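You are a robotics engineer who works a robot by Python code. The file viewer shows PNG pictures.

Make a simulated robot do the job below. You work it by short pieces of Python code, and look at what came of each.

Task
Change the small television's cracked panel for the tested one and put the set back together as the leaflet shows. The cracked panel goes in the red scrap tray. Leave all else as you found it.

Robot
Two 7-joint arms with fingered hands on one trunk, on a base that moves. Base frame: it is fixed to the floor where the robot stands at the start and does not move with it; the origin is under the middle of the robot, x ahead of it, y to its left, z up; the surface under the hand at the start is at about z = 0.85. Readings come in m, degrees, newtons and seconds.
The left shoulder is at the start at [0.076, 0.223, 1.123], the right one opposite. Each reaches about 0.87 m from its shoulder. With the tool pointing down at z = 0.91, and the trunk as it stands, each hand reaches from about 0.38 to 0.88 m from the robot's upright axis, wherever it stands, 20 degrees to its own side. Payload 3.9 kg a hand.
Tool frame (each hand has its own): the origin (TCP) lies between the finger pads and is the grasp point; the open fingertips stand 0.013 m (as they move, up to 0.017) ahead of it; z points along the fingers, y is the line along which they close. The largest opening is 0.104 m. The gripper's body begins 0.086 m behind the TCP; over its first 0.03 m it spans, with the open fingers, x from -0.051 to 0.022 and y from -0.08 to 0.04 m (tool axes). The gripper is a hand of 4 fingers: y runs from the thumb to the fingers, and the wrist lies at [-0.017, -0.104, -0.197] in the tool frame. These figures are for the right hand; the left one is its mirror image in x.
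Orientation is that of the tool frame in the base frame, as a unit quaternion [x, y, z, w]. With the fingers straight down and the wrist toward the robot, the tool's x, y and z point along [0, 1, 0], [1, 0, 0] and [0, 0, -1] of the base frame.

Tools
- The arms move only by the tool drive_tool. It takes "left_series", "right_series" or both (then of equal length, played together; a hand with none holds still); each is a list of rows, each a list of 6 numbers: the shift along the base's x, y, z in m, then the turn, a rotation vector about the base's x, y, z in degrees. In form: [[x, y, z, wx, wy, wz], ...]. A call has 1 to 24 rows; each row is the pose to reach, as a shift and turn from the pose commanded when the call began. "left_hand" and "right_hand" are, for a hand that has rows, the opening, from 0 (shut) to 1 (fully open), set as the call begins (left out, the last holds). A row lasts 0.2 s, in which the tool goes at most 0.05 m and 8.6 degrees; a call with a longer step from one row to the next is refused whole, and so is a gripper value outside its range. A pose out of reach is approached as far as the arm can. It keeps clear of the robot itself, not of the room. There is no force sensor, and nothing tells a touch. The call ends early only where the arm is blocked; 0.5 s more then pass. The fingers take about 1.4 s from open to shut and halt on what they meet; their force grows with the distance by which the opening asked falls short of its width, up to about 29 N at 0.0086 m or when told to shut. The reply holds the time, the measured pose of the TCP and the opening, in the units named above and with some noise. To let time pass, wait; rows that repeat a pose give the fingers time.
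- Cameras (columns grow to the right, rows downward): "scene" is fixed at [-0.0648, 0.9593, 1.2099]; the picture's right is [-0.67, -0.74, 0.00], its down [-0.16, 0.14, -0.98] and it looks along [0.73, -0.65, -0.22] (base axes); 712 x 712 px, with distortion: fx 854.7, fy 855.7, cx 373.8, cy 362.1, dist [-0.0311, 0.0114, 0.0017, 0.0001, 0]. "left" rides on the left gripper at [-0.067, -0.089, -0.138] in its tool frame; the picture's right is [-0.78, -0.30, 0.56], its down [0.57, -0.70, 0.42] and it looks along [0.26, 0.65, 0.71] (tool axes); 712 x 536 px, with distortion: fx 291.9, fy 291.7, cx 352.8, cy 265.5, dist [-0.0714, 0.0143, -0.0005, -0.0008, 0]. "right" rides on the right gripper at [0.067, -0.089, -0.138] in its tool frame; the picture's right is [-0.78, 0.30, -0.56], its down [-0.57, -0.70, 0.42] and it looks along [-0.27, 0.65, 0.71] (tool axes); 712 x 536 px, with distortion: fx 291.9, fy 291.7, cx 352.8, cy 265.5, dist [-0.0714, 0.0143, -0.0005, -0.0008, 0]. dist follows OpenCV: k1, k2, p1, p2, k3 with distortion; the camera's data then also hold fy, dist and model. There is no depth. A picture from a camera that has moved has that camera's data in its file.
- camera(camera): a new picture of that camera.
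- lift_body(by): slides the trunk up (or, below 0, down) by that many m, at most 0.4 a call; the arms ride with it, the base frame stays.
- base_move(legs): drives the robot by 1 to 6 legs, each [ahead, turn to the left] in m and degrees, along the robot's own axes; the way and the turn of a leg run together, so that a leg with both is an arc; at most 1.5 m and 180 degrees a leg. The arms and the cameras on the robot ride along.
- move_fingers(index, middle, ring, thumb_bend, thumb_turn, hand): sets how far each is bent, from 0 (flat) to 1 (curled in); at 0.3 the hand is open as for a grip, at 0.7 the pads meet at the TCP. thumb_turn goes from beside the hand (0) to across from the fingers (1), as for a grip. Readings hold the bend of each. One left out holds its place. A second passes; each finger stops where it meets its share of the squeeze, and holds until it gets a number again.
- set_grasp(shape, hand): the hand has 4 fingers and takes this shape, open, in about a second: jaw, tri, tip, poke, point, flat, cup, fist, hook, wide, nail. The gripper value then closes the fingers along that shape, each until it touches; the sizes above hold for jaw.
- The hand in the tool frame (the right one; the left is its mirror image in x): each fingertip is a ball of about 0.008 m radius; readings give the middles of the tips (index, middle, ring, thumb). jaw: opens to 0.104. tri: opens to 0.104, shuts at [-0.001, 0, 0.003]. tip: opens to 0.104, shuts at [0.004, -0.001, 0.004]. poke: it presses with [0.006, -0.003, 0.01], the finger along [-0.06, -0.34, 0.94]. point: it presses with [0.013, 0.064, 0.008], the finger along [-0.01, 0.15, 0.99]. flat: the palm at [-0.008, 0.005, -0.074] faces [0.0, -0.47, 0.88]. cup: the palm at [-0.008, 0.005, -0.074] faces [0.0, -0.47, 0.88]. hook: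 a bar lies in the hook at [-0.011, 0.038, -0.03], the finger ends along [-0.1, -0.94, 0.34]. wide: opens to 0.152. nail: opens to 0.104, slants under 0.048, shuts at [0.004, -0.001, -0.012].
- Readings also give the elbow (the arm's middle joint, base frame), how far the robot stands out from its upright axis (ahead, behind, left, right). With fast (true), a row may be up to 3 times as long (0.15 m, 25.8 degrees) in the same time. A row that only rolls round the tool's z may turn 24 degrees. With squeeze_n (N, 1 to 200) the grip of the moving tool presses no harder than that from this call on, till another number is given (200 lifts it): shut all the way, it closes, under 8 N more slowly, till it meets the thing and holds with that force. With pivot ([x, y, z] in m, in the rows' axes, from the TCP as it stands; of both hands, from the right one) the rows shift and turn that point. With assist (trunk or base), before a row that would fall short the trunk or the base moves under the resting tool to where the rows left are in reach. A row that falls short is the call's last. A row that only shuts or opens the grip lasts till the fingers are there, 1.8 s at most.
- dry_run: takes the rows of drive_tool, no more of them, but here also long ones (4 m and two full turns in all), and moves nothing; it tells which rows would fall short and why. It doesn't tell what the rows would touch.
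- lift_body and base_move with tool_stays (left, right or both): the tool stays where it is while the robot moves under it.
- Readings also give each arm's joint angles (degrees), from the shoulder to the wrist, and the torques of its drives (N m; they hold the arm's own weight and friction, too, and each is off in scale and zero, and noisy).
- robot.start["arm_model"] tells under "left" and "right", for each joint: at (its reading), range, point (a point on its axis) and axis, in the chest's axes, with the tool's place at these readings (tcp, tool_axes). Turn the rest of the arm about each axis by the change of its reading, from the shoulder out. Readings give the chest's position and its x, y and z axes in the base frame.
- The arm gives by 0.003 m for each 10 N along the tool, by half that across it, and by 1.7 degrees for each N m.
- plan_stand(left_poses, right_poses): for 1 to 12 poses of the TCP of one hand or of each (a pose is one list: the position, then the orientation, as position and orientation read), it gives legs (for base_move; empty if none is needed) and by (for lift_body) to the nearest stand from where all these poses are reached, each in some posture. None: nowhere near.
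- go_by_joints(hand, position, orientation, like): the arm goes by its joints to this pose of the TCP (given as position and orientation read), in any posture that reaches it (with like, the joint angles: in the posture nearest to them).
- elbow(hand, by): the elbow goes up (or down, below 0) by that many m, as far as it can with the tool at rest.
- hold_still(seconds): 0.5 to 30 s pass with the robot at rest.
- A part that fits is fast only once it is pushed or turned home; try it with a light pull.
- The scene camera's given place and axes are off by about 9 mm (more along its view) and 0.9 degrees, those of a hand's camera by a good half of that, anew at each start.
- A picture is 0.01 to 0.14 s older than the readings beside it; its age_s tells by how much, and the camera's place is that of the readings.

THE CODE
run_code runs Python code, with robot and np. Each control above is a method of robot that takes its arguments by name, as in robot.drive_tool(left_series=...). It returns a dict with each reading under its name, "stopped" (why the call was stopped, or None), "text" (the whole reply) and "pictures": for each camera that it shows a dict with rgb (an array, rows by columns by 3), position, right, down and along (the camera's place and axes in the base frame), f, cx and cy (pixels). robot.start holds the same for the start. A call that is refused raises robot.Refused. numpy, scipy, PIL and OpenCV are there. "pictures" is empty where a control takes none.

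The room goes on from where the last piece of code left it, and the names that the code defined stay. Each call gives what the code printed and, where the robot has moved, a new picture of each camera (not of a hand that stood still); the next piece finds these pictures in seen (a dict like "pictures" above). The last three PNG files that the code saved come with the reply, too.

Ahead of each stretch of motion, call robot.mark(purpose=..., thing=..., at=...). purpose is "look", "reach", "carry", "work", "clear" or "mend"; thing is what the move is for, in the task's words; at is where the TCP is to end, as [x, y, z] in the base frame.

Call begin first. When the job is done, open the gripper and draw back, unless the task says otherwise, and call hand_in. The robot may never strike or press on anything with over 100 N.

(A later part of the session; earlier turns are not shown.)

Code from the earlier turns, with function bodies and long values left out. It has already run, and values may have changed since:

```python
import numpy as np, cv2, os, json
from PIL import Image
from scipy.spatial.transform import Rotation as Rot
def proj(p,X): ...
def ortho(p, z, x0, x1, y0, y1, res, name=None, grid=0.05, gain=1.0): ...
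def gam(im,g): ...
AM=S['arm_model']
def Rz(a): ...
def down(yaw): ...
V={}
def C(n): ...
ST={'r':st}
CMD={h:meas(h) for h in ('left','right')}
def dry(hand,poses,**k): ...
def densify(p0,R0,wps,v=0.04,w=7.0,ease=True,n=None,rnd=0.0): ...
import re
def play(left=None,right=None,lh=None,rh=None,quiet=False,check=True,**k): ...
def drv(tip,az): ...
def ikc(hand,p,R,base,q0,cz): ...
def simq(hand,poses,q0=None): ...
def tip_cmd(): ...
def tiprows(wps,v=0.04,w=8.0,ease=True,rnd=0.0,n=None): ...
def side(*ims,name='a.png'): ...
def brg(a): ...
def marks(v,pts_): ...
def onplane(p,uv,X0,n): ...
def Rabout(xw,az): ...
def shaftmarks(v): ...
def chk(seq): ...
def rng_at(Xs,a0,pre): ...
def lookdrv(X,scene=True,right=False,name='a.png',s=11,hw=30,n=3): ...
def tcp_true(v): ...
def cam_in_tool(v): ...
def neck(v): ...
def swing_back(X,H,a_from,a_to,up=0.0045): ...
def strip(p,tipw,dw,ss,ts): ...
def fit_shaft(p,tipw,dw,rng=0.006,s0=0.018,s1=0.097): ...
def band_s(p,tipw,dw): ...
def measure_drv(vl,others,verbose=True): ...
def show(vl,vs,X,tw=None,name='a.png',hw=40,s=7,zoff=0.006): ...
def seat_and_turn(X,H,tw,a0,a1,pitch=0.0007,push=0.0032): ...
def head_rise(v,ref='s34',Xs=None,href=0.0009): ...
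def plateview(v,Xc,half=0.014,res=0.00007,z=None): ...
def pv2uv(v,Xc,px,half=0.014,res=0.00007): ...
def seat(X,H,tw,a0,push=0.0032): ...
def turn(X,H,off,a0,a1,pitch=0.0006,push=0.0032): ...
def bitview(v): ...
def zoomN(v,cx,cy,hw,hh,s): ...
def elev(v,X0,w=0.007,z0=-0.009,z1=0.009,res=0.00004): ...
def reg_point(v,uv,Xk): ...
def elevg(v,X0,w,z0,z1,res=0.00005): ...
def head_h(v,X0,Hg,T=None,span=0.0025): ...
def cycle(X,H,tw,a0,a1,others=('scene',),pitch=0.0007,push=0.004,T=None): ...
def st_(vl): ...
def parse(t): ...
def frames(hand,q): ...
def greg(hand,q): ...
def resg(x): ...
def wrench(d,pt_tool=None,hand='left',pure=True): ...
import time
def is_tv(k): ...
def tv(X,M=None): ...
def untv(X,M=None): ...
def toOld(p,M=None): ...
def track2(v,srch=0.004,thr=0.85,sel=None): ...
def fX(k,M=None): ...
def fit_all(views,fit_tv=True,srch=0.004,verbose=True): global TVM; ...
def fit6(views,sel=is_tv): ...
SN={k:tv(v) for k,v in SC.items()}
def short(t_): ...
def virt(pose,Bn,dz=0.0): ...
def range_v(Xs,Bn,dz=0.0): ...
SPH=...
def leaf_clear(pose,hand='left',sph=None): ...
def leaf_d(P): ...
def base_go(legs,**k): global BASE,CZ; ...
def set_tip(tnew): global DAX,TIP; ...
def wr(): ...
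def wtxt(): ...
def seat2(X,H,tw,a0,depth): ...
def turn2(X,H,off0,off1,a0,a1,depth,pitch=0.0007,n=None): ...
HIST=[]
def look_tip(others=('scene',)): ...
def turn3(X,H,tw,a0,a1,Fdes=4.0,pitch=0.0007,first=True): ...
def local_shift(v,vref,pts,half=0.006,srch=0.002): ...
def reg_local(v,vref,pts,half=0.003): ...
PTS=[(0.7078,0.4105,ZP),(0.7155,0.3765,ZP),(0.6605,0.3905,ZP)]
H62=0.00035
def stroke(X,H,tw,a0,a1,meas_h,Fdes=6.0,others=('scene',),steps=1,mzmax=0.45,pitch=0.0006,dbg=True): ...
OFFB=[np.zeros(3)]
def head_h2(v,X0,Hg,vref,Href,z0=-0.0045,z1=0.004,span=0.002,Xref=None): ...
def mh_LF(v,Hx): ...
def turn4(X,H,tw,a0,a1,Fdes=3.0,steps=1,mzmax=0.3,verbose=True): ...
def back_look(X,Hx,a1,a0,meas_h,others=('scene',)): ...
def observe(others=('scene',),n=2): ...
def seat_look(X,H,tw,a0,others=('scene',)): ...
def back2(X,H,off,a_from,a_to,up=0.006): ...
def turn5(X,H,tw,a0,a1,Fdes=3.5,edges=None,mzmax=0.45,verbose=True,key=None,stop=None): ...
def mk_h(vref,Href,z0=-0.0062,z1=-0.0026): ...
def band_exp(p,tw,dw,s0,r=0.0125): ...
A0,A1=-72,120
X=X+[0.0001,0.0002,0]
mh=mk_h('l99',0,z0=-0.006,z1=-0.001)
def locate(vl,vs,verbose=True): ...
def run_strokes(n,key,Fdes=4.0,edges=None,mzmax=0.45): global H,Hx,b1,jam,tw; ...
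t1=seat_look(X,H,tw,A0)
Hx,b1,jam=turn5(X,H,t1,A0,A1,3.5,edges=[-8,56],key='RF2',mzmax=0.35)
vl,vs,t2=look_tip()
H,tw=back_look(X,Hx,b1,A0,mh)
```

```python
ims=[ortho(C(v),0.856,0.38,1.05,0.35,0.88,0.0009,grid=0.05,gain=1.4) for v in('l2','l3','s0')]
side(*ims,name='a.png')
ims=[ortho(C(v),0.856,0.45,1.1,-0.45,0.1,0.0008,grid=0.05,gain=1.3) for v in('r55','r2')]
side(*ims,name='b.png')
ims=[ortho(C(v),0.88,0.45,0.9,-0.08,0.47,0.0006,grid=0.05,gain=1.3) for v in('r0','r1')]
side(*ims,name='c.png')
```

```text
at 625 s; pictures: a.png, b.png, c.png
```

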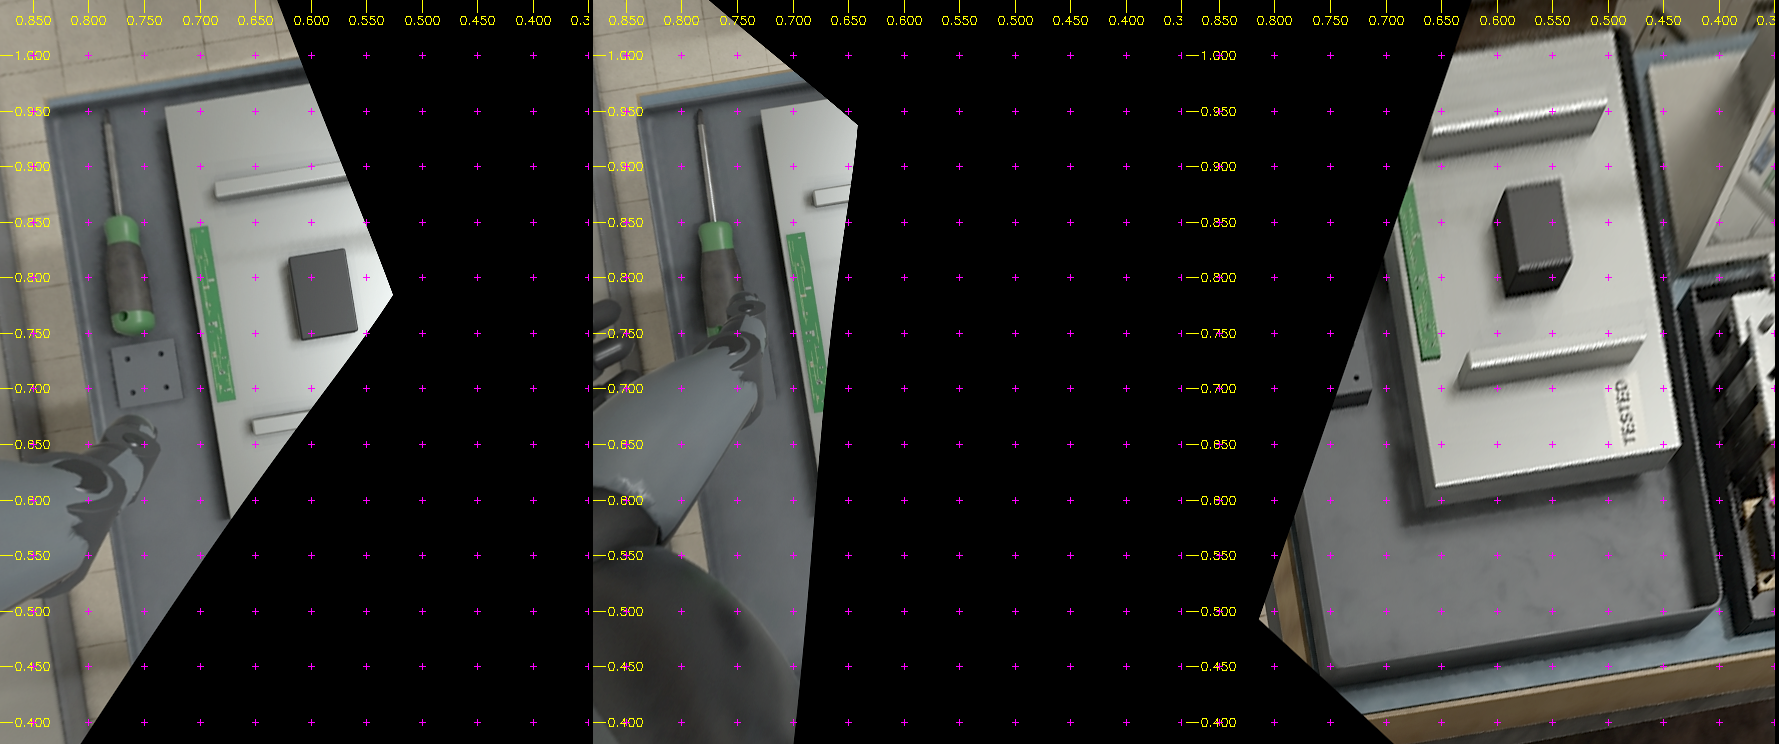

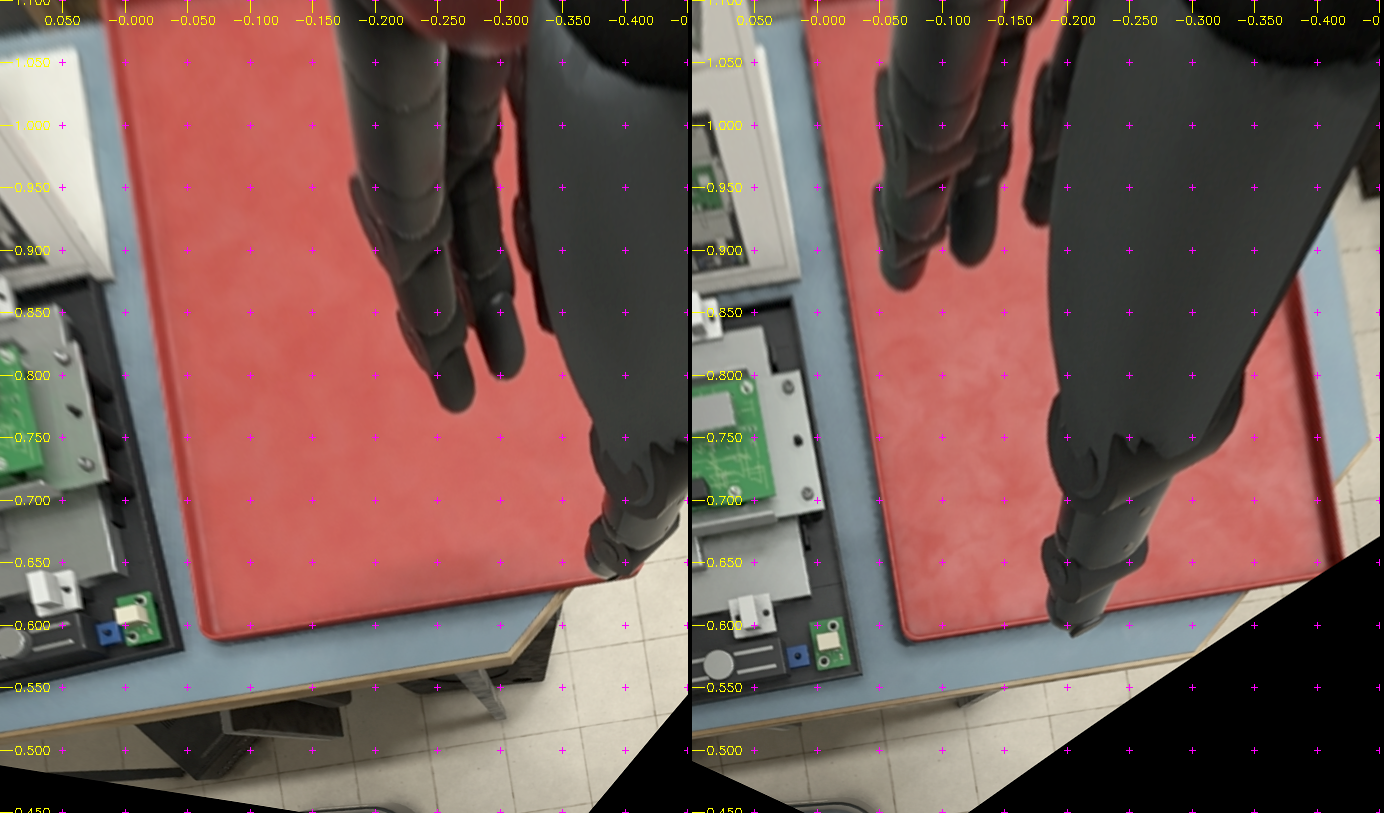

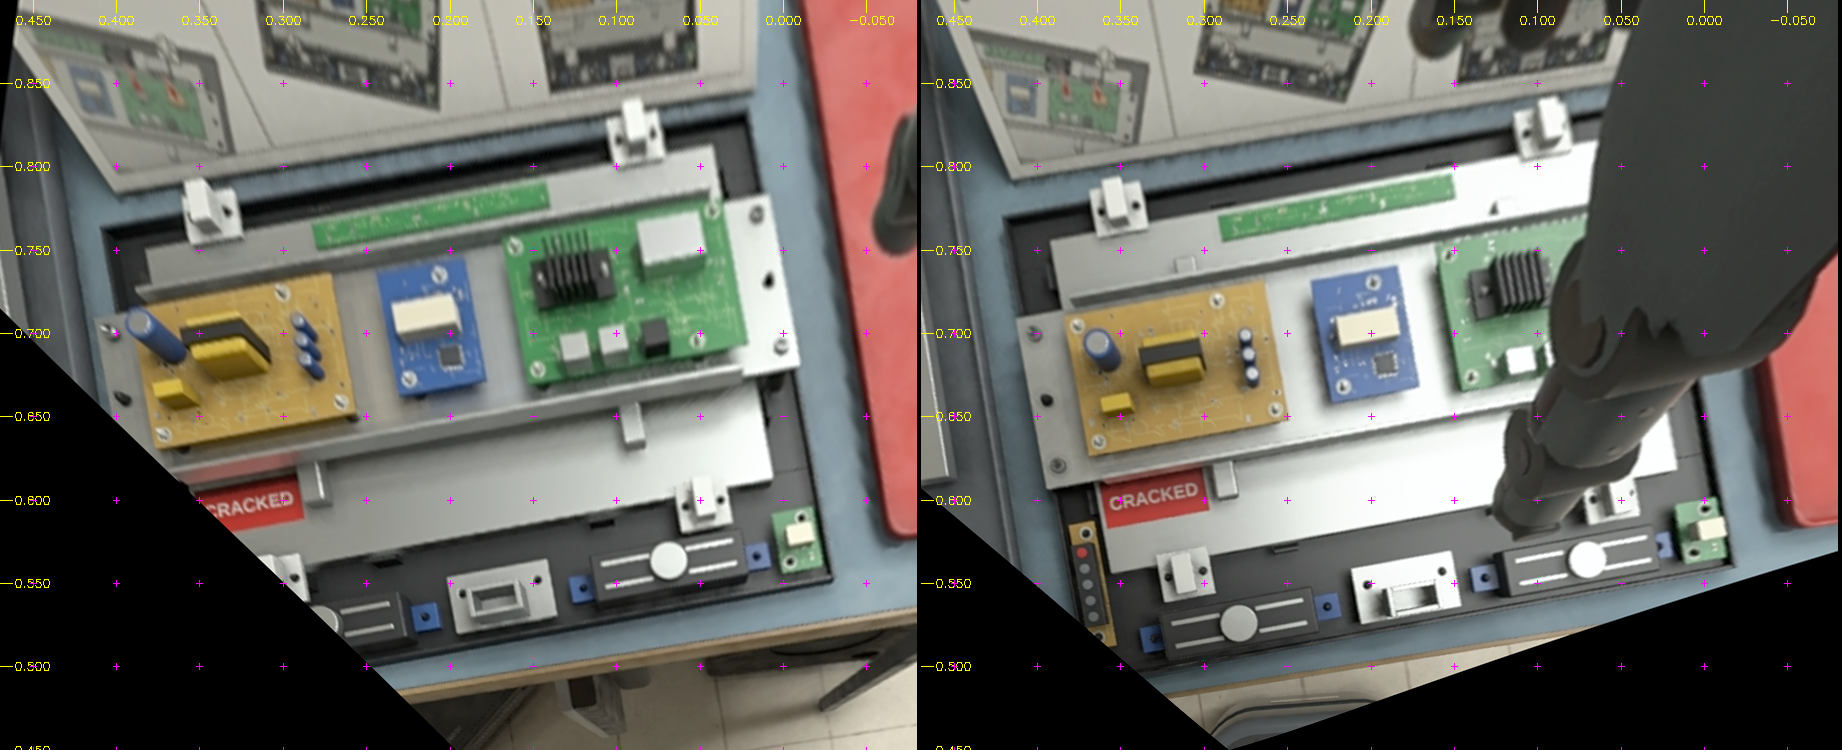

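```python
ims=[ortho(C(v),0.868,0.40,0.70,0.35,0.82,0.0005,grid=0.05,gain=1.5) for v in('s120','l0')]
side(*ims,name='a.png')
Image.fromarray(gam(V['s120']['rgb'],1.4)[440:712,0:470]).resize((1880,1088),Image.LANCZOS).save('b.png')
def Q(R): return [float(a) for a in Rot.from_matrix(R).as_quat()]
def PP(p,yaw): return [float(a) for a in p]+Q(down(yaw))
CH=np.mean([SN[k] for k in SN],0); print(CH,{k:np.round(v,4) for k,v in SN.items()})
POSES={'chassis':((CH[0],CH[1],0.885),13),'ch_down':((0.50,0.585,0.874),10),'cNL':((0.555,0.305,0.88),13),'cNR':((0.615,0.045,0.88),13),'cFL':((0.78,0.35,0.88),13),'cFR':((0.84,0.095,0.88),13),'cpl':((0.65,-0.11,0.865),10),'red':((0.83,-0.25,0.875),100),'red2':((0.83,-0.25,0.875),-80),'tested':((0.785,0.59,0.882),100)}
print(robot.plan_stand(right_poses=[PP(*POSES[k]) for k in POSES if k!='red2'])['text'][:500])
print(robot.plan_stand(right_poses=[PP(*POSES[k]) for k in POSES if k!='red'])['text'][:500])
```

```text
[0.7038961  0.19904465 0.88434782] {'LN': array([0.6211, 0.3813, 0.8845]), 'LF': array([0.6991, 0.3995, 0.8839]), 'RN': array([ 0.7092, -0.0016,  0.8845]), 'RF': array([0.7862, 0.017 , 0.8845])}
legs: None
by: None
legs: [[0.0, -90.0], [-0.225, 0.0], [0.0, 180.0]]
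by: 0.0
at 625 s; pictures: scene, a.png, b.png
```

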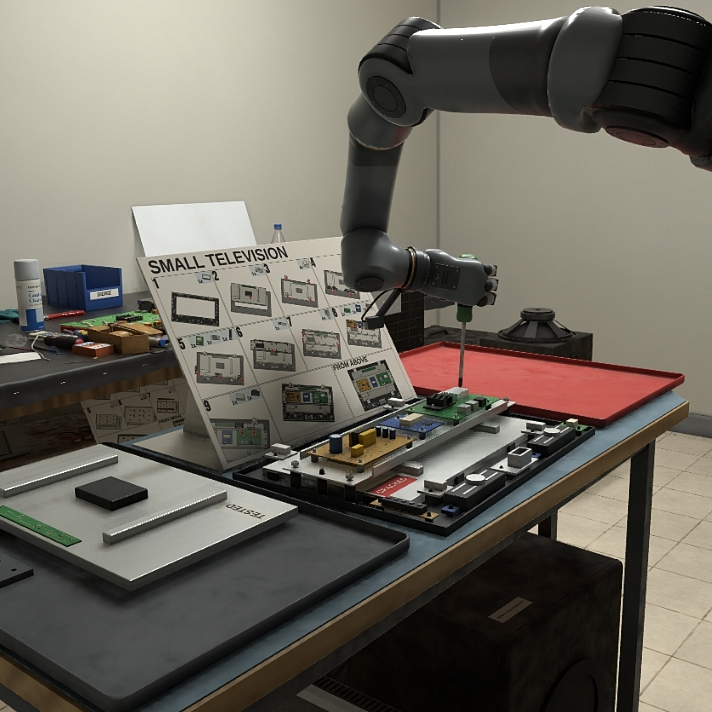

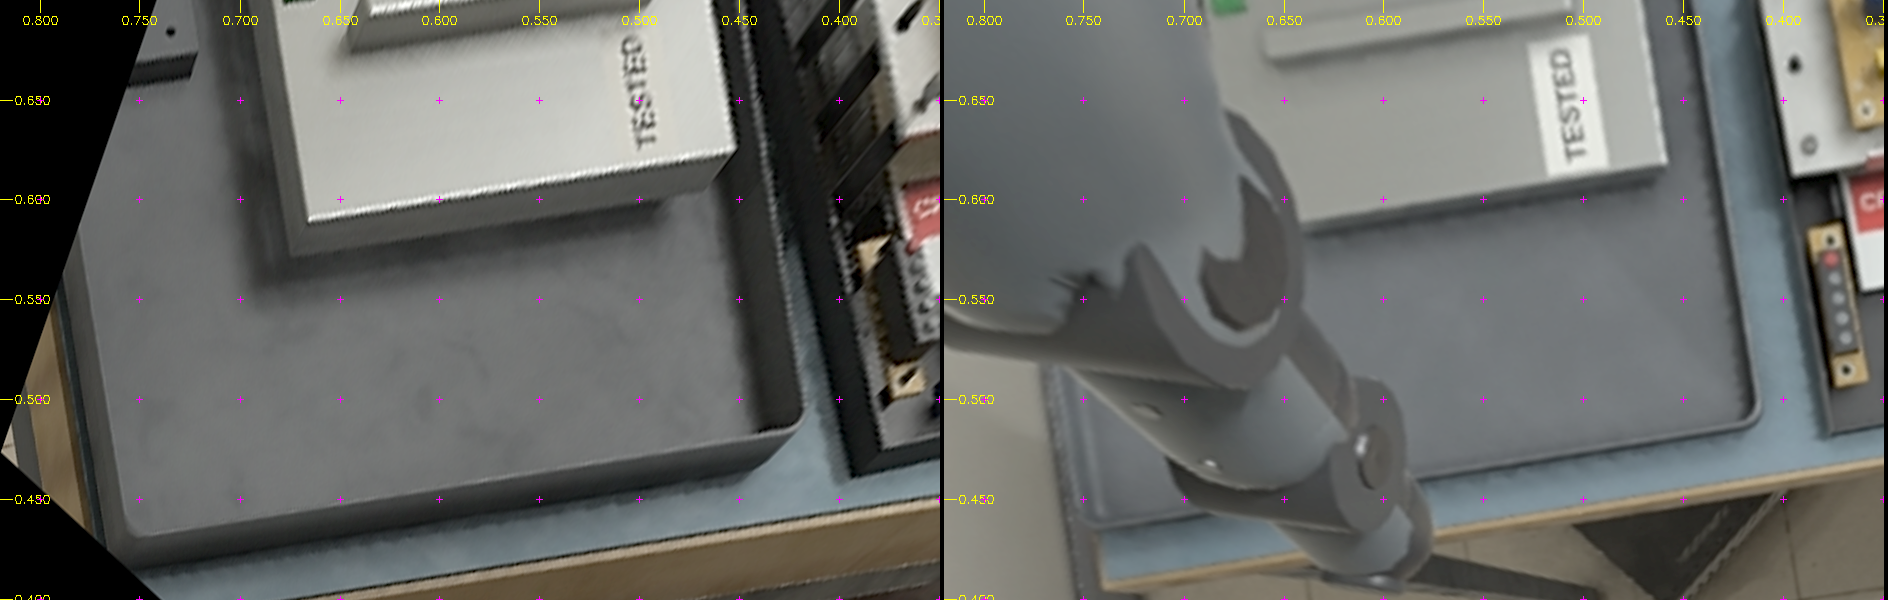

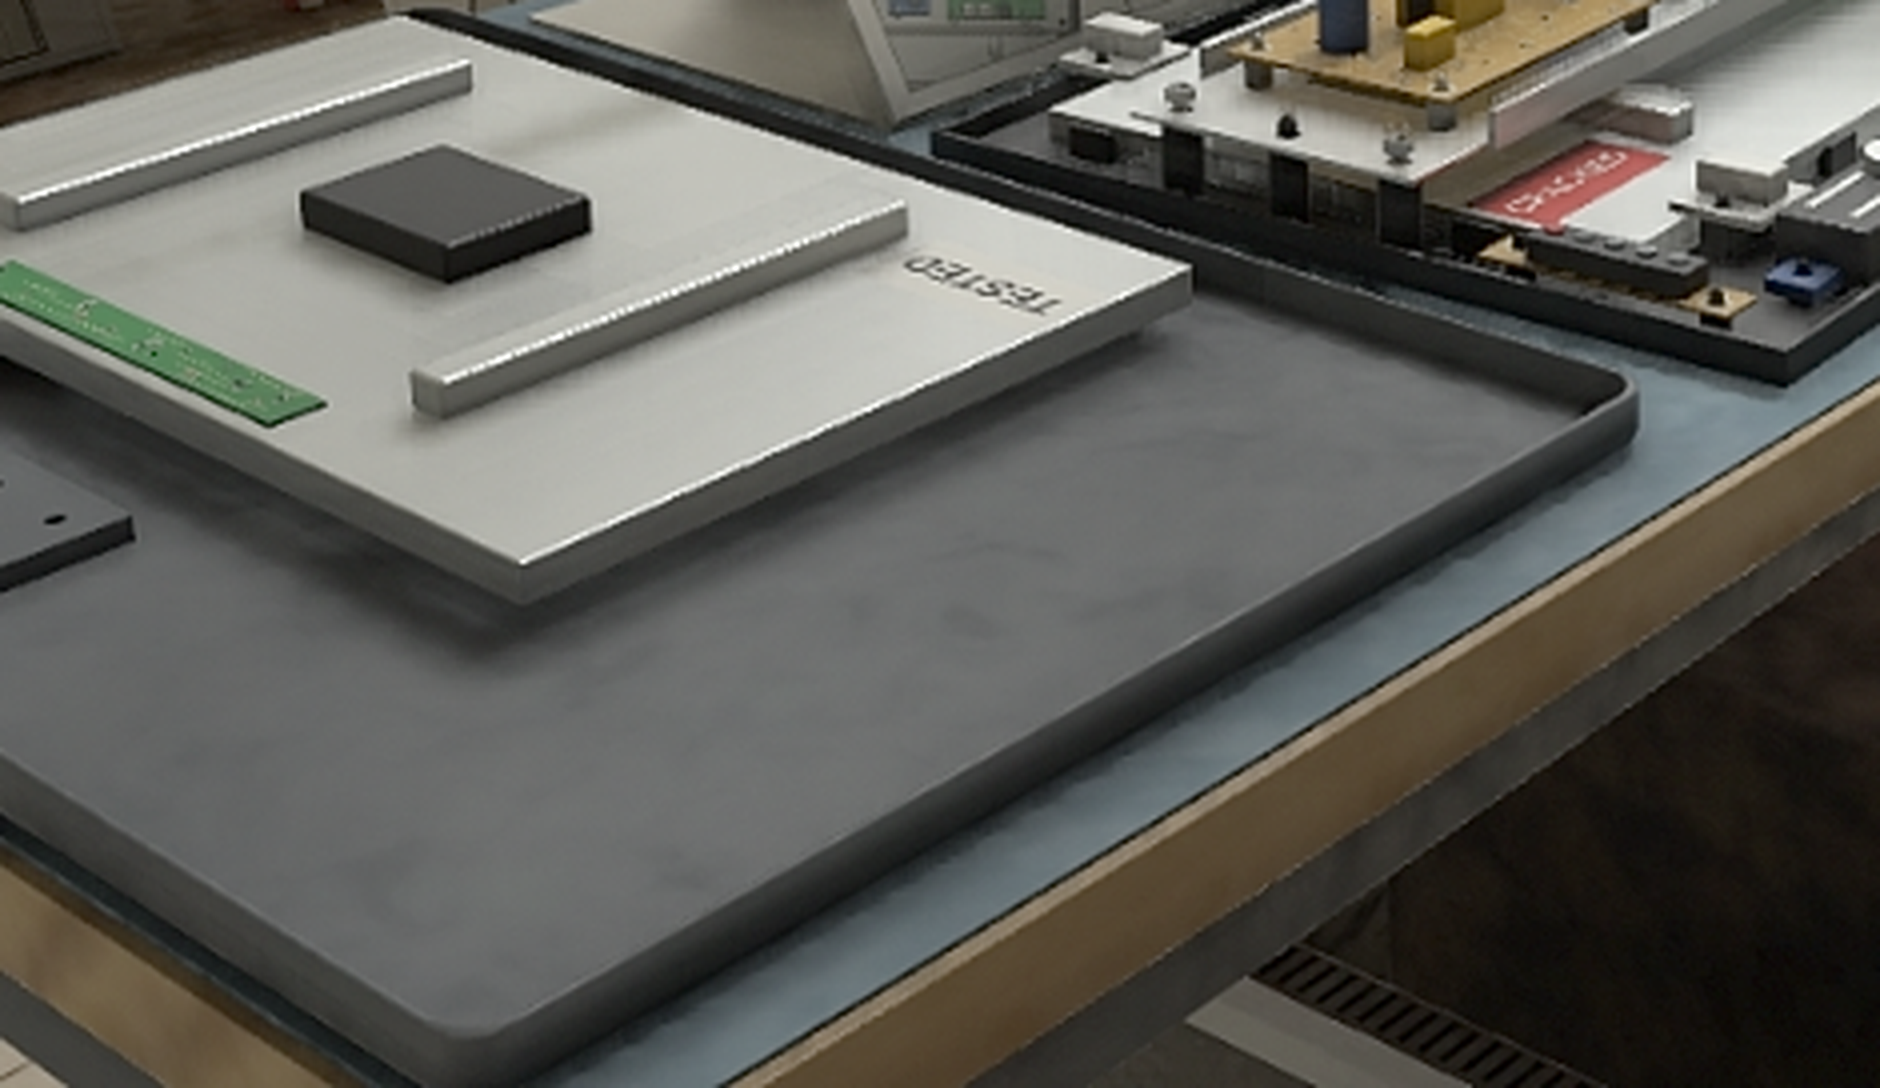

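```python
print(AM['right']['range'])
def best_ik(hand,p,R,base,cz,n=8,seed=0):
    rg=np.array(AM[hand]['range']); rs=np.random.RandomState(seed); out=[]
    for i in range(n):
        q0=np.array(ST['r'][hand+'_joint angles']) if i==0 else rg[:,0]+(rg[:,1]-rg[:,0])*(0.15+0.7*rs.rand(7))
        e,q=ikc(hand,p,R,base,q0,cz)
        if e<0.05: out.append((int(np.minimum(q-rg[:,0],rg[:,1]-q).min()),np.round(q).astype(int).tolist()))
    return max(out) if out else None
t_=time.time()
for Bn,cz in(((0.116,0.175,30),1.14),((0.116,0.175,45),1.14),((0.116,0.175,58),1.14),((0.16,0.26,35),1.14)):
    print(Bn,cz)
    for k,(p,yw) in POSES.items(): print('   ',k,best_ik('right',np.array(p),down(yw),Bn,cz,n=5))
print(time.time()-t_)
```

```text
[[-66.0, 170.0], [-23.0, 147.0], [-147.0, 147.0], [2.0, 144.0], [-164.0, 164.0], [-115.0, 115.0], [-172.0, 172.0]]
(0.116, 0.175, 30) 1.14
    chassis (17, [8, 28, -11, 127, 8, -97, 40])
    ch_down (21, [131, -2, -124, 88, 99, -52, 128])
    cNL (5, [23, 39, -50, 138, 7, -110, 79])
    cNR None
    cFL (28, [40, 36, -37, 97, 21, -87, 61])
    cFR (35, [12, 48, -1, 106, 31, -79, 32])
    cpl (17, [75, -1, 106, 126, -35, -98, -86])
    red None
    red2 (40, [57, 18, 84, 67, -76, -71, 44])
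    tested None
(0.116, 0.175, 45) 1.14
    chassis (11, [6, -7, 20, 133, -16, -99, 4])
    ch_down (25, [118, 24, -121, 105, 81, -66, 139])
    cNL (3, [-9, 5, -26, 141, -30, -106, 41])
    cNR (2, [124, 27, 128, 142, -56, -63, -124])
    cFL (28, [50, 83, -66, 116, 44, -68, 90])
    cFR (29, [-5, 36, 27, 113, 26, -85, 21])
    cpl (15, [74, 29, 116, 123, -41, -100, -100])
    red None
    red2 (38, [62, 36, 109, 70, -89, -59, 34])
    tested (11, [76, 11, 84, 22, 152, 76, 99])
(0.116, 0.175, 58) 1.14
    chassis (7, [88, -15, 110, 134, -46, -74, -62])
    ch_down (4, [24, -6, -25, 99, -33, -111, 66])
    cNL None
    cNR (2, [99, 35, 118, 141, -53, -86, -117])
    cFL (21, [2, 103, -26, 123, 47, -60, 96])
    cFR (26, [-12, 27, 49, 116, 26, -88, 11])
    cpl (14, [66, 53, 123, 116, -46, -101, -107])
    red None
    red2 (39, [35, 46, 107, 68, -67, -70, 33])
    tested (42, [69, 62, -84, 44, -42, 53, 116])
(0.16, 0.26, 35) 1.14
    chassis (2, [-8, 8, 9, 142, 0, -99, 15])
    ch_down (24, [127, 18, -118, 117, 80, -64, 148])
    cNL None
    cNR (2, [111, 20, 125, 142, -56, -81, -124])
    cFL (19, [14, 29, -13, 118, 7, -96, 44])
    cFR (25, [-10, 43, 23, 118, 35, -81, 21])
    cpl (15, [80, 35, 118, 117, -48, -99, -112])
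    red None
    red2 (47, [57, 32, 100, 69, -77, -63, 29])
    tested (44, [77, 41, -85, 47, -49, 53, 119])
7.426709890365601
at 625 s; pictures: none, as the robot has not moved
```

```python
B0=ST['r']['robot x, y, heading']
def body(p,B=None):
    B=ST['r']['robot x, y, heading'] if B is None else B; return Rz(B[2])@np.array(p,float)+[B[0],B[1],0]
for pb,azr in(((0.03,0.50,0.98),60),((0.08,0.50,0.98),60),((0.08,0.52,0.98),90),((0.12,0.52,0.96),75),((0.05,0.55,0.96),110)):
    P=body(pb); path=[drv(X+[0,0,0.04],-60),drv(body((0.45,0.40,0.98)),B0[2]+0),drv(body((0.25,0.47,0.98)),B0[2]+azr*0.6),drv(P,B0[2]+azr)]
    t_=dry('left',path); print(pb,azr,np.round(P,3),t_[:160].replace('\n',' '),simq('left',densify(*CMD['left'],path,v=0.08,w=15))[-1])
def seqR(Bn,dz,seq):
    return dry('right',[virt(s_,Bn,dz) for s_ in seq])
for h in(15,22,30,38):
    for dz in(0,-0.08):
        Bn=[B0[0],B0[1],h]
        seq=[((0.72,0.05,1.02),down(30)),((CH[0],CH[1],0.95),down(13)),((CH[0],CH[1],0.885),down(13)),((CH[0],CH[1],0.95),down(13)),((0.56,0.33,0.97),down(12)),((0.52,0.585,0.95),down(9)),((0.51,0.59,0.872),down(9))]
        print(h,dz,seqR(Bn,dz,seq)[:170].replace('\n',' '))
```

```text
(0.03, 0.5, 0.98) 60 [0.478 0.521 0.98 ] left hand would fall short: row 3, 4 (row 3: joint 2 at its end (1 is at the shoulder); short by 0.031 m and 5.0 degrees; another posture of the arm reaches the (np.float64(0.0), [-15, 134, -117, 125, -86, -112, 106])
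(0.08, 0.5, 0.98) 60 [0.515 0.487 0.98 ] left hand would fall short: row 3, 4 (row 3: joint 2 at its end (1 is at the shoulder); short by 0.031 m and 5.0 degrees; another posture of the arm reaches the (np.float64(0.0), [-16, 140, -107, 130, -83, -105, 106])
(0.08, 0.52, 0.98) 90 [0.528 0.501 0.98 ] left hand would fall short: row 3, 4 (row 3: joint 2 at its end (1 is at the shoulder); short by 0.065 m and 14.0 degrees; another posture of the arm reaches th (np.float64(0.36), [-12, 145, -110, 142, -58, -95, 107])
(0.12, 0.52, 0.96) 75 [0.558 0.474 0.96 ] left hand would fall short: row 3, 4 (row 3: joint 2 at its end (1 is at the shoulder); short by 0.051 m and 10.0 degrees; another posture of the arm reaches th (np.float64(0.0), [-8, 142, -105, 136, -67, -92, 102])
(0.05, 0.55, 0.96) 110 [0.527 0.544 0.96 ] left hand would fall short: row 3, 4 (row 3: joint 2 at its end (1 is at the shoulder); short by 0.079 m and 19.0 degrees; another posture of the arm reaches th (np.float64(0.14), [10, 145, -126, 142, -45, -86, 99])
15 0 right hand would fall short: row 2, 3, 4, 5, 6, 7 (row 2: joint 1, 2 at its end (1 is at the shoulder); short by 0.093 m and 9.0 degrees; the last pose is in reach with t
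15 -0.08 right hand would fall short: row 2, 3, 4, 5, 6, 7 (row 2: joint 5, 7 at its end (1 is at the shoulder); short by 0.085 m and 9.0 degrees; the last pose is in reach with t
22 0 right hand would fall short: row 2, 3, 4, 5, 6, 7 (row 2: joint 1, 2 at its end (1 is at the shoulder); short by 0.046 m and 4.0 degrees; another posture of the arm reach
22 -0.08 right hand would fall short: row 2, 3, 4, 5, 6, 7 (row 2: joint 5, 7 at its end (1 is at the shoulder); short by 0.079 m and 8.0 degrees; another posture of the arm reach
30 0 right hand would fall short: row 2, 3, 4, 5, 6, 7 (row 2: joint 5, 7 at its end (1 is at the shoulder); short by 0.064 m and 7.0 degrees; another posture of the arm reach
30 -0.08 right hand would fall short: row 2, 3, 4, 5, 6, 7 (row 2: joint 5, 7 at its end (1 is at the shoulder); short by 0.068 m and 7.0 degrees; another posture of the arm reach
38 0 right hand would fall short: row 2, 3, 4, 5, 6, 7 (row 2: joint 5, 7 at its end (1 is at the shoulder); short by 0.051 m and 5.0 degrees; another posture of the arm reach
38 -0.08 right hand would fall short: row 2, 3, 4, 5, 6, 7 (row 2: joint 5, 7 at its end (1 is at the shoulder); short by 0.052 m and 5.0 degrees; another posture of the arm reach
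at 625 s; pictures: scene
```

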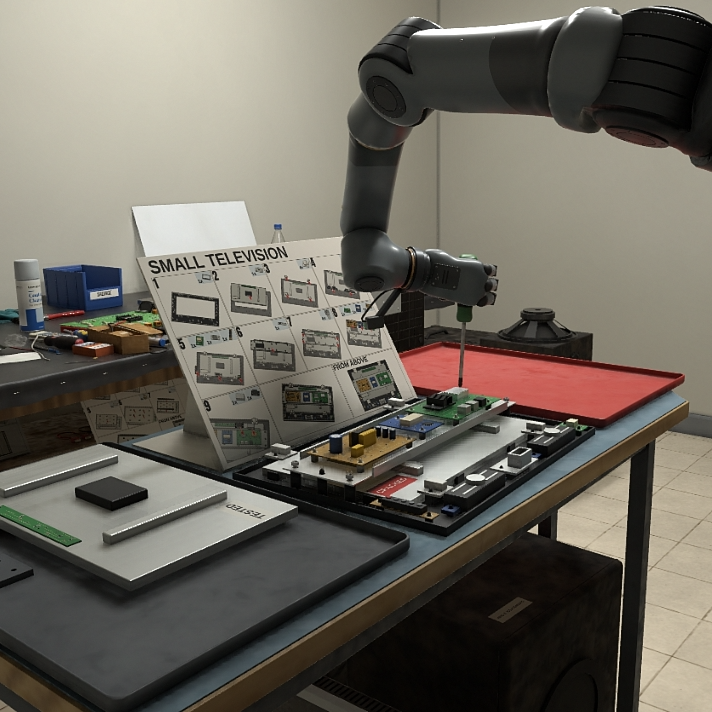

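```python
for pb,azr in(((0.42,0.47,1.20),0),((0.40,0.50,1.20),10),((0.42,0.47,1.20),-15)):
    P=body(pb); path=[drv(X+[0,0,0.05],-68),drv(P,B0[2]+azr)]
    t_=dry('left',path); print(pb,azr,np.round(P,3),t_[:100].replace('\n',' '),simq('left',densify(*CMD['left'],path,v=0.08,w=15))[-1])
def simpath(hand,seq,Bn,cz,q0):
    rg=np.array(AM[hand]['range']); q=np.array(q0,float); worst=999; out=[]
    for _ in range(3): e,q=ikc(hand,seq[0][0],seq[0][1],Bn,q,cz)
    if e>0.05: return None
    out.append(np.round(q).astype(int).tolist())
    for a,b in zip(seq[:-1],seq[1:]):
        for p,R in densify(a[0],a[1],[b],v=0.06,w=12,ease=False):
            e,q=ikc(hand,p,R,Bn,q,cz)
            if e>0.05: return None
            worst=min(worst,np.minimum(q-rg[:,0],rg[:,1]-q).min())
        out.append(np.round(q).astype(int).tolist())
    return int(worst),out
seq=[((CH[0],CH[1],0.885),down(13)),((CH[0]-0.02,CH[1],0.96),down(13)),((0.56,0.36,0.96),down(12)),((0.51,0.59,0.95),down(9)),((0.51,0.59,0.872),down(9))]
seq=[(np.array(p),R) for p,R in seq]
for h in(25,35,45):
    for cz in(1.28,1.2):
        for q0 in([8,28,-11,127,8,-97,40],[90,40,-100,110,70,-60,120],[89.8,52.9,-54.5,106.1,-109.9,95.5,-111.5]):
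            r_=simpath('right',seq,(B0[0],B0[1],h),cz,q0); print(h,cz,q0[:3],None if r_ is None else (r_[0],r_[1][0],r_[1][-1]))
```

```text
(0.42, 0.47, 1.2) 0 [0.743 0.233 1.2  ] left hand would fall short: row 2 (row 2: joint 3, 5 at its end (1 is at the shoulder); short by 0.1 (np.float64(0.57), [32, 145, -52, 101, -138, -60, 170])
(0.4, 0.5, 1.2) 10 [0.749 0.269 1.2  ] left hand would fall short: row 2 (row 2: joint 2, 7 at its end (1 is at the shoulder); short by 0.0 (np.float64(1.73), [44, 145, -62, 103, -141, -54, 170])
(0.42, 0.47, 1.2) -15 [0.743 0.233 1.2  ] left hand would fall short: row 2 (row 2: joint 3, 5 at its end (1 is at the shoulder); short by 0.1 (np.float64(0.0), [20, 142, -44, 92, -139, -77, 170])
25 1.28 [8, 28, -11] (10, [3, 25, -24, 110, 0, -74, 44], [59, -12, -80, 54, 19, -83, 103])
25 1.28 [90, 40, -100] (13, [66, 71, -106, 116, 19, -53, 110], [80, -8, -103, 60, 50, -74, 118])
25 1.28 [89.8, 52.9, -54.5] (11, [58, 71, -80, 105, -141, 54, -99], [82, -11, -91, 41, -129, 71, -83])
25 1.2 [8, 28, -11] (4, [8, 27, -20, 119, 4, -87, 42], [60, -10, -69, 65, 15, -94, 96])
25 1.2 [90, 40, -100] (6, [76, 80, -105, 126, 30, -56, 103], [91, -1, -99, 73, 57, -79, 119])
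25 1.2 [89.8, 52.9, -54.5] (19, [60, 78, -72, 112, -132, 60, -106], [93, -4, -91, 52, -120, 76, -81])
35 1.28 [8, 28, -11] (13, [-8, 27, -13, 117, 0, -73, 44], [41, -7, -59, 64, -6, -89, 92])
35 1.28 [90, 40, -100] (6, [60, 86, -107, 122, 14, -51, 115], [75, 7, -99, 74, 44, -81, 123])
35 1.28 [89.8, 52.9, -54.5] (18, [55, 85, -83, 113, -143, 51, -90], [81, 5, -92, 57, -129, 75, -74])
35 1.2 [8, 28, -11] (3, [-4, 28, -9, 126, 4, -87, 41], [43, -8, -52, 73, -8, -99, 86])
35 1.2 [90, 40, -100] None
35 1.2 [89.8, 52.9, -54.5] (15, [56, 94, -74, 119, -131, 55, -99], [90, 11, -91, 66, -121, 80, -74])
45 1.28 [8, 28, -11] (10, [-20, 25, -2, 122, 0, -72, 43], [27, -6, -42, 73, -22, -91, 84])
45 1.28 [90, 40, -100] None
45 1.28 [89.8, 52.9, -54.5] (11, [42, 99, -76, 119, -146, 48, -83], [76, 20, -88, 70, -134, 81, -69])
45 1.2 [8, 28, -11] (4, [-14, 19, 5, 131, 1, -87, 33], [30, -8, -38, 81, -23, -101, 77])
45 1.2 [90, 40, -100] None
45 1.2 [89.8, 52.9, -54.5] (7, [55, 110, -80, 125, -132, 48, -93], [87, 26, -91, 78, -123, 84, -68])
at 625 s; pictures: scene
```

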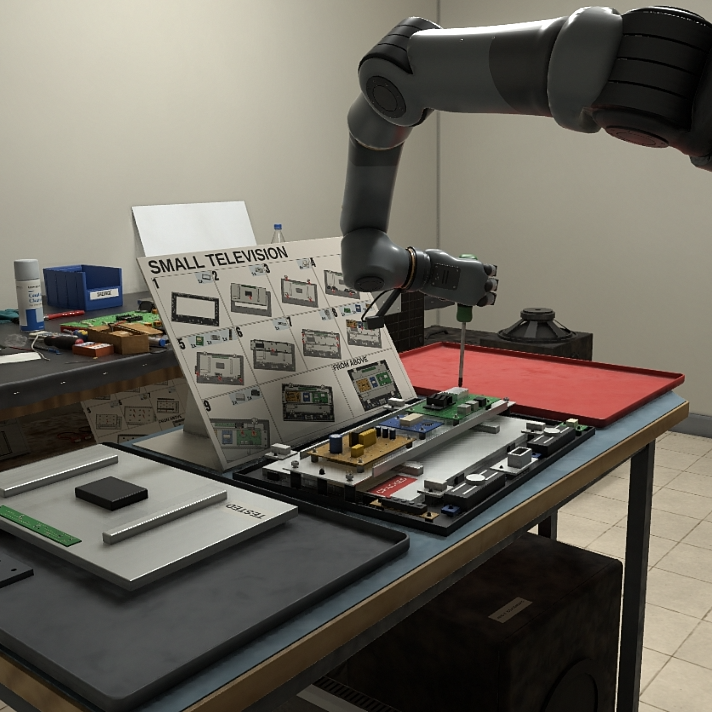

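```python
ok=[]
for pb in((0.45,0.45,1.14),(0.42,0.52,1.12),(0.36,0.58,1.12),(0.48,0.50,1.2),(0.30,0.62,1.05)):
    for azr in(-10,25,55,85):
        P=body(pb); path=[drv(X+[-0.005,0,0.05],-60),drv((X+P)/2+[-0.03,0,0.02],(B0[2]+azr-60)/2+10),drv(P,B0[2]+azr)]
        t_=dry('left',path); i=short(t_)
        w=drv(P,B0[2]+azr); wb=Rz(-B0[2])@(w[0]+w[1]@SPH['wrist'][0]-[B0[0],B0[1],0])
        print(pb,azr,'ok' if i is None else re.search(r'\(row \d+: ([^;(]*)',t_).group(1),'wrist',np.round(wb,2),'leaf',round(min(leaf_clear(p_) for p_ in densify(*CMD['left'],path))*1e3))
```

```text
(0.45, 0.45, 1.14) -10 ok wrist [0.35 0.56 1.34] leaf 46
(0.45, 0.45, 1.14) 25 ok wrist [0.3  0.48 1.34] leaf 45
(0.45, 0.45, 1.14) 55 ok wrist [0.31 0.4  1.34] leaf 46
(0.45, 0.45, 1.14) 85 ok wrist [0.35 0.34 1.34] leaf 46
(0.42, 0.52, 1.12) -10 ok wrist [0.32 0.63 1.32] leaf 46
(0.42, 0.52, 1.12) 25 ok wrist [0.27 0.55 1.32] leaf 46
(0.42, 0.52, 1.12) 55 ok wrist [0.28 0.47 1.32] leaf 46
(0.42, 0.52, 1.12) 85 ok wrist [0.32 0.41 1.32] leaf 46
(0.36, 0.58, 1.12) -10 ok wrist [0.26 0.69 1.32] leaf 46
(0.36, 0.58, 1.12) 25 ok wrist [0.21 0.61 1.32] leaf 46
(0.36, 0.58, 1.12) 55 joint 2 at its end  wrist [0.22 0.53 1.32] leaf 46
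(0.36, 0.58, 1.12) 85 joint 2 at its end  wrist [0.26 0.47 1.32] leaf 46
(0.48, 0.5, 1.2) -10 joint 5, 7 at its end  wrist [0.38 0.61 1.4 ] leaf 46
(0.48, 0.5, 1.2) 25 ok wrist [0.33 0.53 1.4 ] leaf 46
(0.48, 0.5, 1.2) 55 ok wrist [0.34 0.45 1.4 ] leaf 46
(0.48, 0.5, 1.2) 85 ok wrist [0.38 0.39 1.4 ] leaf 46
(0.3, 0.62, 1.05) -10 ok wrist [0.2  0.73 1.25] leaf 46
(0.3, 0.62, 1.05) 25 ok wrist [0.15 0.65 1.25] leaf 46
(0.3, 0.62, 1.05) 55 joint 2 at its end  wrist [0.16 0.57 1.25] leaf 46
(0.3, 0.62, 1.05) 85 joint 2 at its end  wrist [0.2  0.51 1.25] leaf 46
at 625 s; pictures: scene
```

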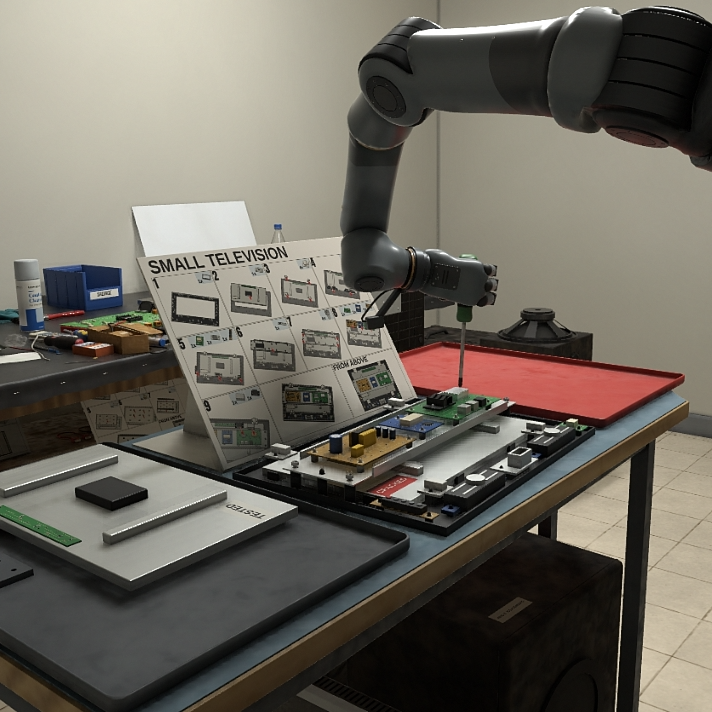

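```python
Pc=np.array([-0.0648,0.9593,1.2099]); hits=[]
for v in V:
    if V[v]['cam']=='scene': continue
    p=C(v); d=Pc-p['position']
    if d@p['along']/np.linalg.norm(d)>0.55:
        uv=proj(p,Pc)
        if 10<uv[0]<700 and 10<uv[1]<526: hits.append((v,np.round(uv)))
print(hits)
ims=[]
for v,uv in hits[:2]+hits[-2:]:
    im=gam(V[v]['rgb'],1.3).copy(); cv2.circle(im,(int(uv[0]),int(uv[1])),14,(255,0,0),1); ims.append(im)
if ims: Image.fromarray(np.vstack([np.hstack(ims[:2]),np.hstack(ims[-2:])])).save('a.png')
```

```text
[('r18', array([419., 160.])), ('r19', array([463., 142.])), ('r20', array([469., 137.])), ('r21', array([469., 137.])), ('r22', array([469., 137.])), ('r23', array([469., 137.])), ('r24', array([469., 137.])), ('r25', array([469., 137.])), ('l33', array([304., 346.])), ('l35', array([307., 341.])), ('l42', array([319., 337.])), ('l43', array([322., 335.])), ('l84', array([ 71., 122.])), ('l85', array([ 66., 125.])), ('l86', array([ 68., 126.])), ('l87', array([ 69., 126.])), ('l88', array([ 70., 124.])), ('l89', array([ 66., 124.])), ('l90', array([ 69., 123.])), ('l91', array([ 83., 102.])), ('l92', array([ 82., 103.])), ('l93', array([ 92., 110.])), ('l94', array([ 95., 109.])), ('l95', array([ 96., 105.]))]
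at 625 s; pictures: a.png
```

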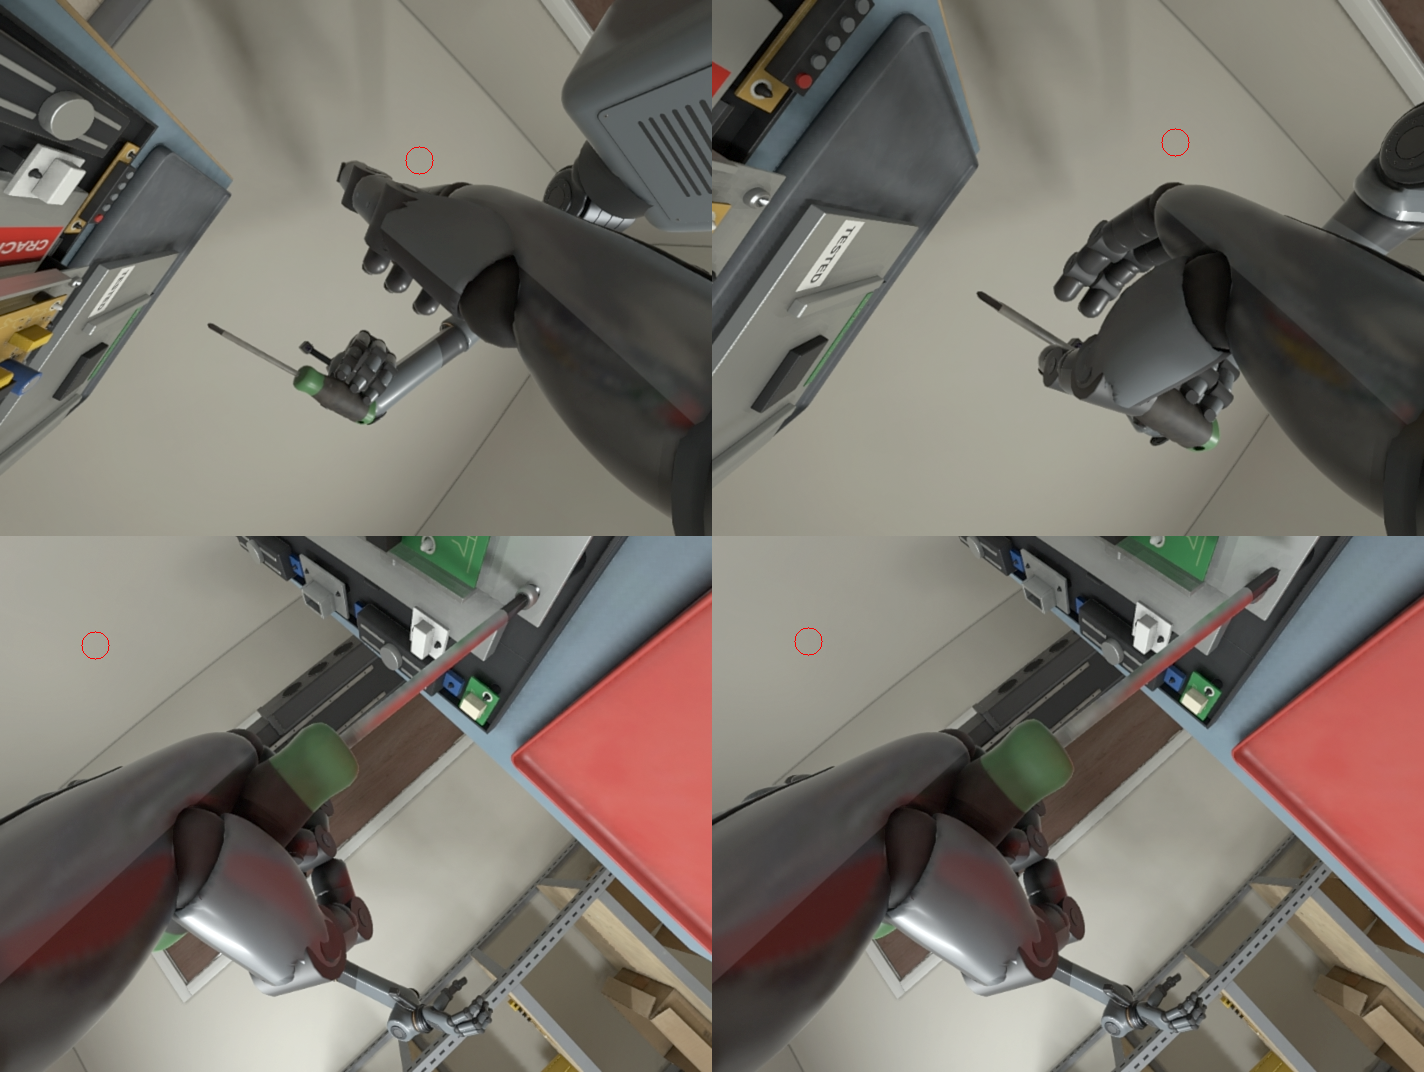

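```python
XLF=SN['LF'].copy(); XLF[2]=0.8845; SN['LF']=XLF
B0=ST['r']['robot x, y, heading']; turn_=40.0
tgt=Rz(-turn_)@(XLF+[0,0,0.065]-[B0[0],B0[1],0])+[B0[0],B0[1],0]; print(tgt)
path=tiprows([(tip_cmd()+[0,0,0.012],-70,0.008),(tgt,-80)],w=8.3,v=0.02)
cl=[leaf_clear((Rz(a)@(path[-1][0]-[B0[0],B0[1],0])+[B0[0],B0[1],0],Rz(a)@path[-1][1])) for a in np.linspace(0,turn_,9)]; print(np.round(np.array(cl)*1e3),min(leaf_clear(p_) for p_ in path))
assert min(cl)>0.03
robot.mark(purpose='reach',thing='far-left chassis screw',at=[float(a) for a in drv(XLF,-70)[0]])
play(path); base_go([[0,turn_]])
X=XLF.copy(); A0=-72; H=0.0032
play(tiprows([(X+[0,0,H+0.007],A0)],w=8.3,v=0.015))
REG=dict(ref='l62',pts=PTS,feat=True)
vl,vs=observe(('scene',),3); tw=locate(vl,vs); print(np.round((tw-X)*1e3,1),head_h2(vl,X,0.003,'l62',H62))
side(show(vl,vs,X,tw,name=None),elev(vl,X,z0=-0.011),elev('l80',X,z0=-0.011),name='a.png')
```

```text
[ 0.70689436 -0.02796096  0.9495    ]
[124. 110. 100.  94.  93.  97. 105. 123. 161.] 0.0368470800180874
left p [ 0.7112 -0.0999  1.0981] err mm [0.8 0.8 3.9] deg [-0.24 -0.35 -1.14] w 0.0114 q [99.7, 71.8, -129.8, 79.6, -142.3, -65.1, 144.2] tq [15.17, 2.78, 6.77, -3.54, 0.84, -0.69, 0.12]
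t 626.7 stopped None chest [0.1174, 0.1735, 1.2783]
base [ 0.1158  0.1702 -5.7   ] stopped stopped in leg 1: the robot was blocked; the commanded pose is now the measured one t 630.6
time_s: 630.6
left_position: [0.755, 0.3164, 1.0969]
left_orientation: [0.67, -0.326, 0.634, 0.208]
left_width: 0.0114
left_shape: fingers
left_bend: [0.97, 0.99, 1.0, 1.0, 1.0]
left_fingertips: [[-0.0081, -0.0066, -0.0517], [0.0113, -0.0088, -0.0556], [0.0302, -0.0094, -0.0606], [-0.0054, -0.0119, -0.0262]]
left_joint angles: [99.6, 72.0, -129.9, 79.6, -142.5, -65.4, 144.1]
left_joint torques: [15.81, 2.91, 6.71, -3.3, 0.93, -0.63, 0.09]
left_elbow: [0.4372, 0.5661, 1.3786]
right_position: [0.5309, -0.386, 1.0301]
right_orientation: [0.522, 0.853, -0.001, 0.001]
right_width: 0.0617
right_shape: jaw
right_bend: [0.46, 0.46, 0.46, 0.47, 1.0]
right_fingertips: [[0.0099, 0.039, 0.0042], [-0.0111, 0.039, 0.0041], [-0.0328, 0.0386, 0.0012], [0.0, -0.0403, 0.003]]
right_joint angles: [-35.4, 104.9, 3.3, 83.7, -27.0, 44.3, 103.3]
right_joint torques: [8.07, 11.22, 8.75, -3.6, 0.84, -0.17, -0.07]
right_elbow: [0.1441, -0.3392, 1.3447]
trunk travel left (down, up): [-0.731, 0.209]
robot x, y, heading: [0.1158, 0.1702, -5.7]
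stands out: [0.64, 0.243, 0.501, 0.679]
chest position: [0.1181, 0.1735, 1.2783]
chest axes: [[0.9947, -0.1027, -0.0002], [0.1027, 0.9947, -0.0002], [0.0003, 0.0002, 1.0]]
stopped in leg 1: the robot was blocked; the commanded pose is now the measured one
left moved [ 44.6 417.1   2.7] 35.86
right moved [421.7 139.4  -1.4] 37.05
left p [0.7122 0.328  1.0373] err mm [-0.5  0.  -2.1] deg [-0.34 -0.06  0.03] w 0.0114 q [85.5, 56.1, -125.4, 53.3, -153.8, -97.2, 142.3] tq [17.31, 5.12, 4.87, -4.24, 0.67, -0.73, 0.05]
t 632.0 stopped None chest [0.1179, 0.1732, 1.2774]
l121 q [3.9 2.5] R [0.00315, 0.00315] band 0.1306 tip in hand [-0.1513  0.0117 -0.0537] dir [-0.99   0.083  0.114]
[-1.3 -0.2  9.5] (0.0017000000000000001, 0.0007999999999999999, 0.7648099660873413)
at 632 s; pictures: scene, right, left, a.png
```

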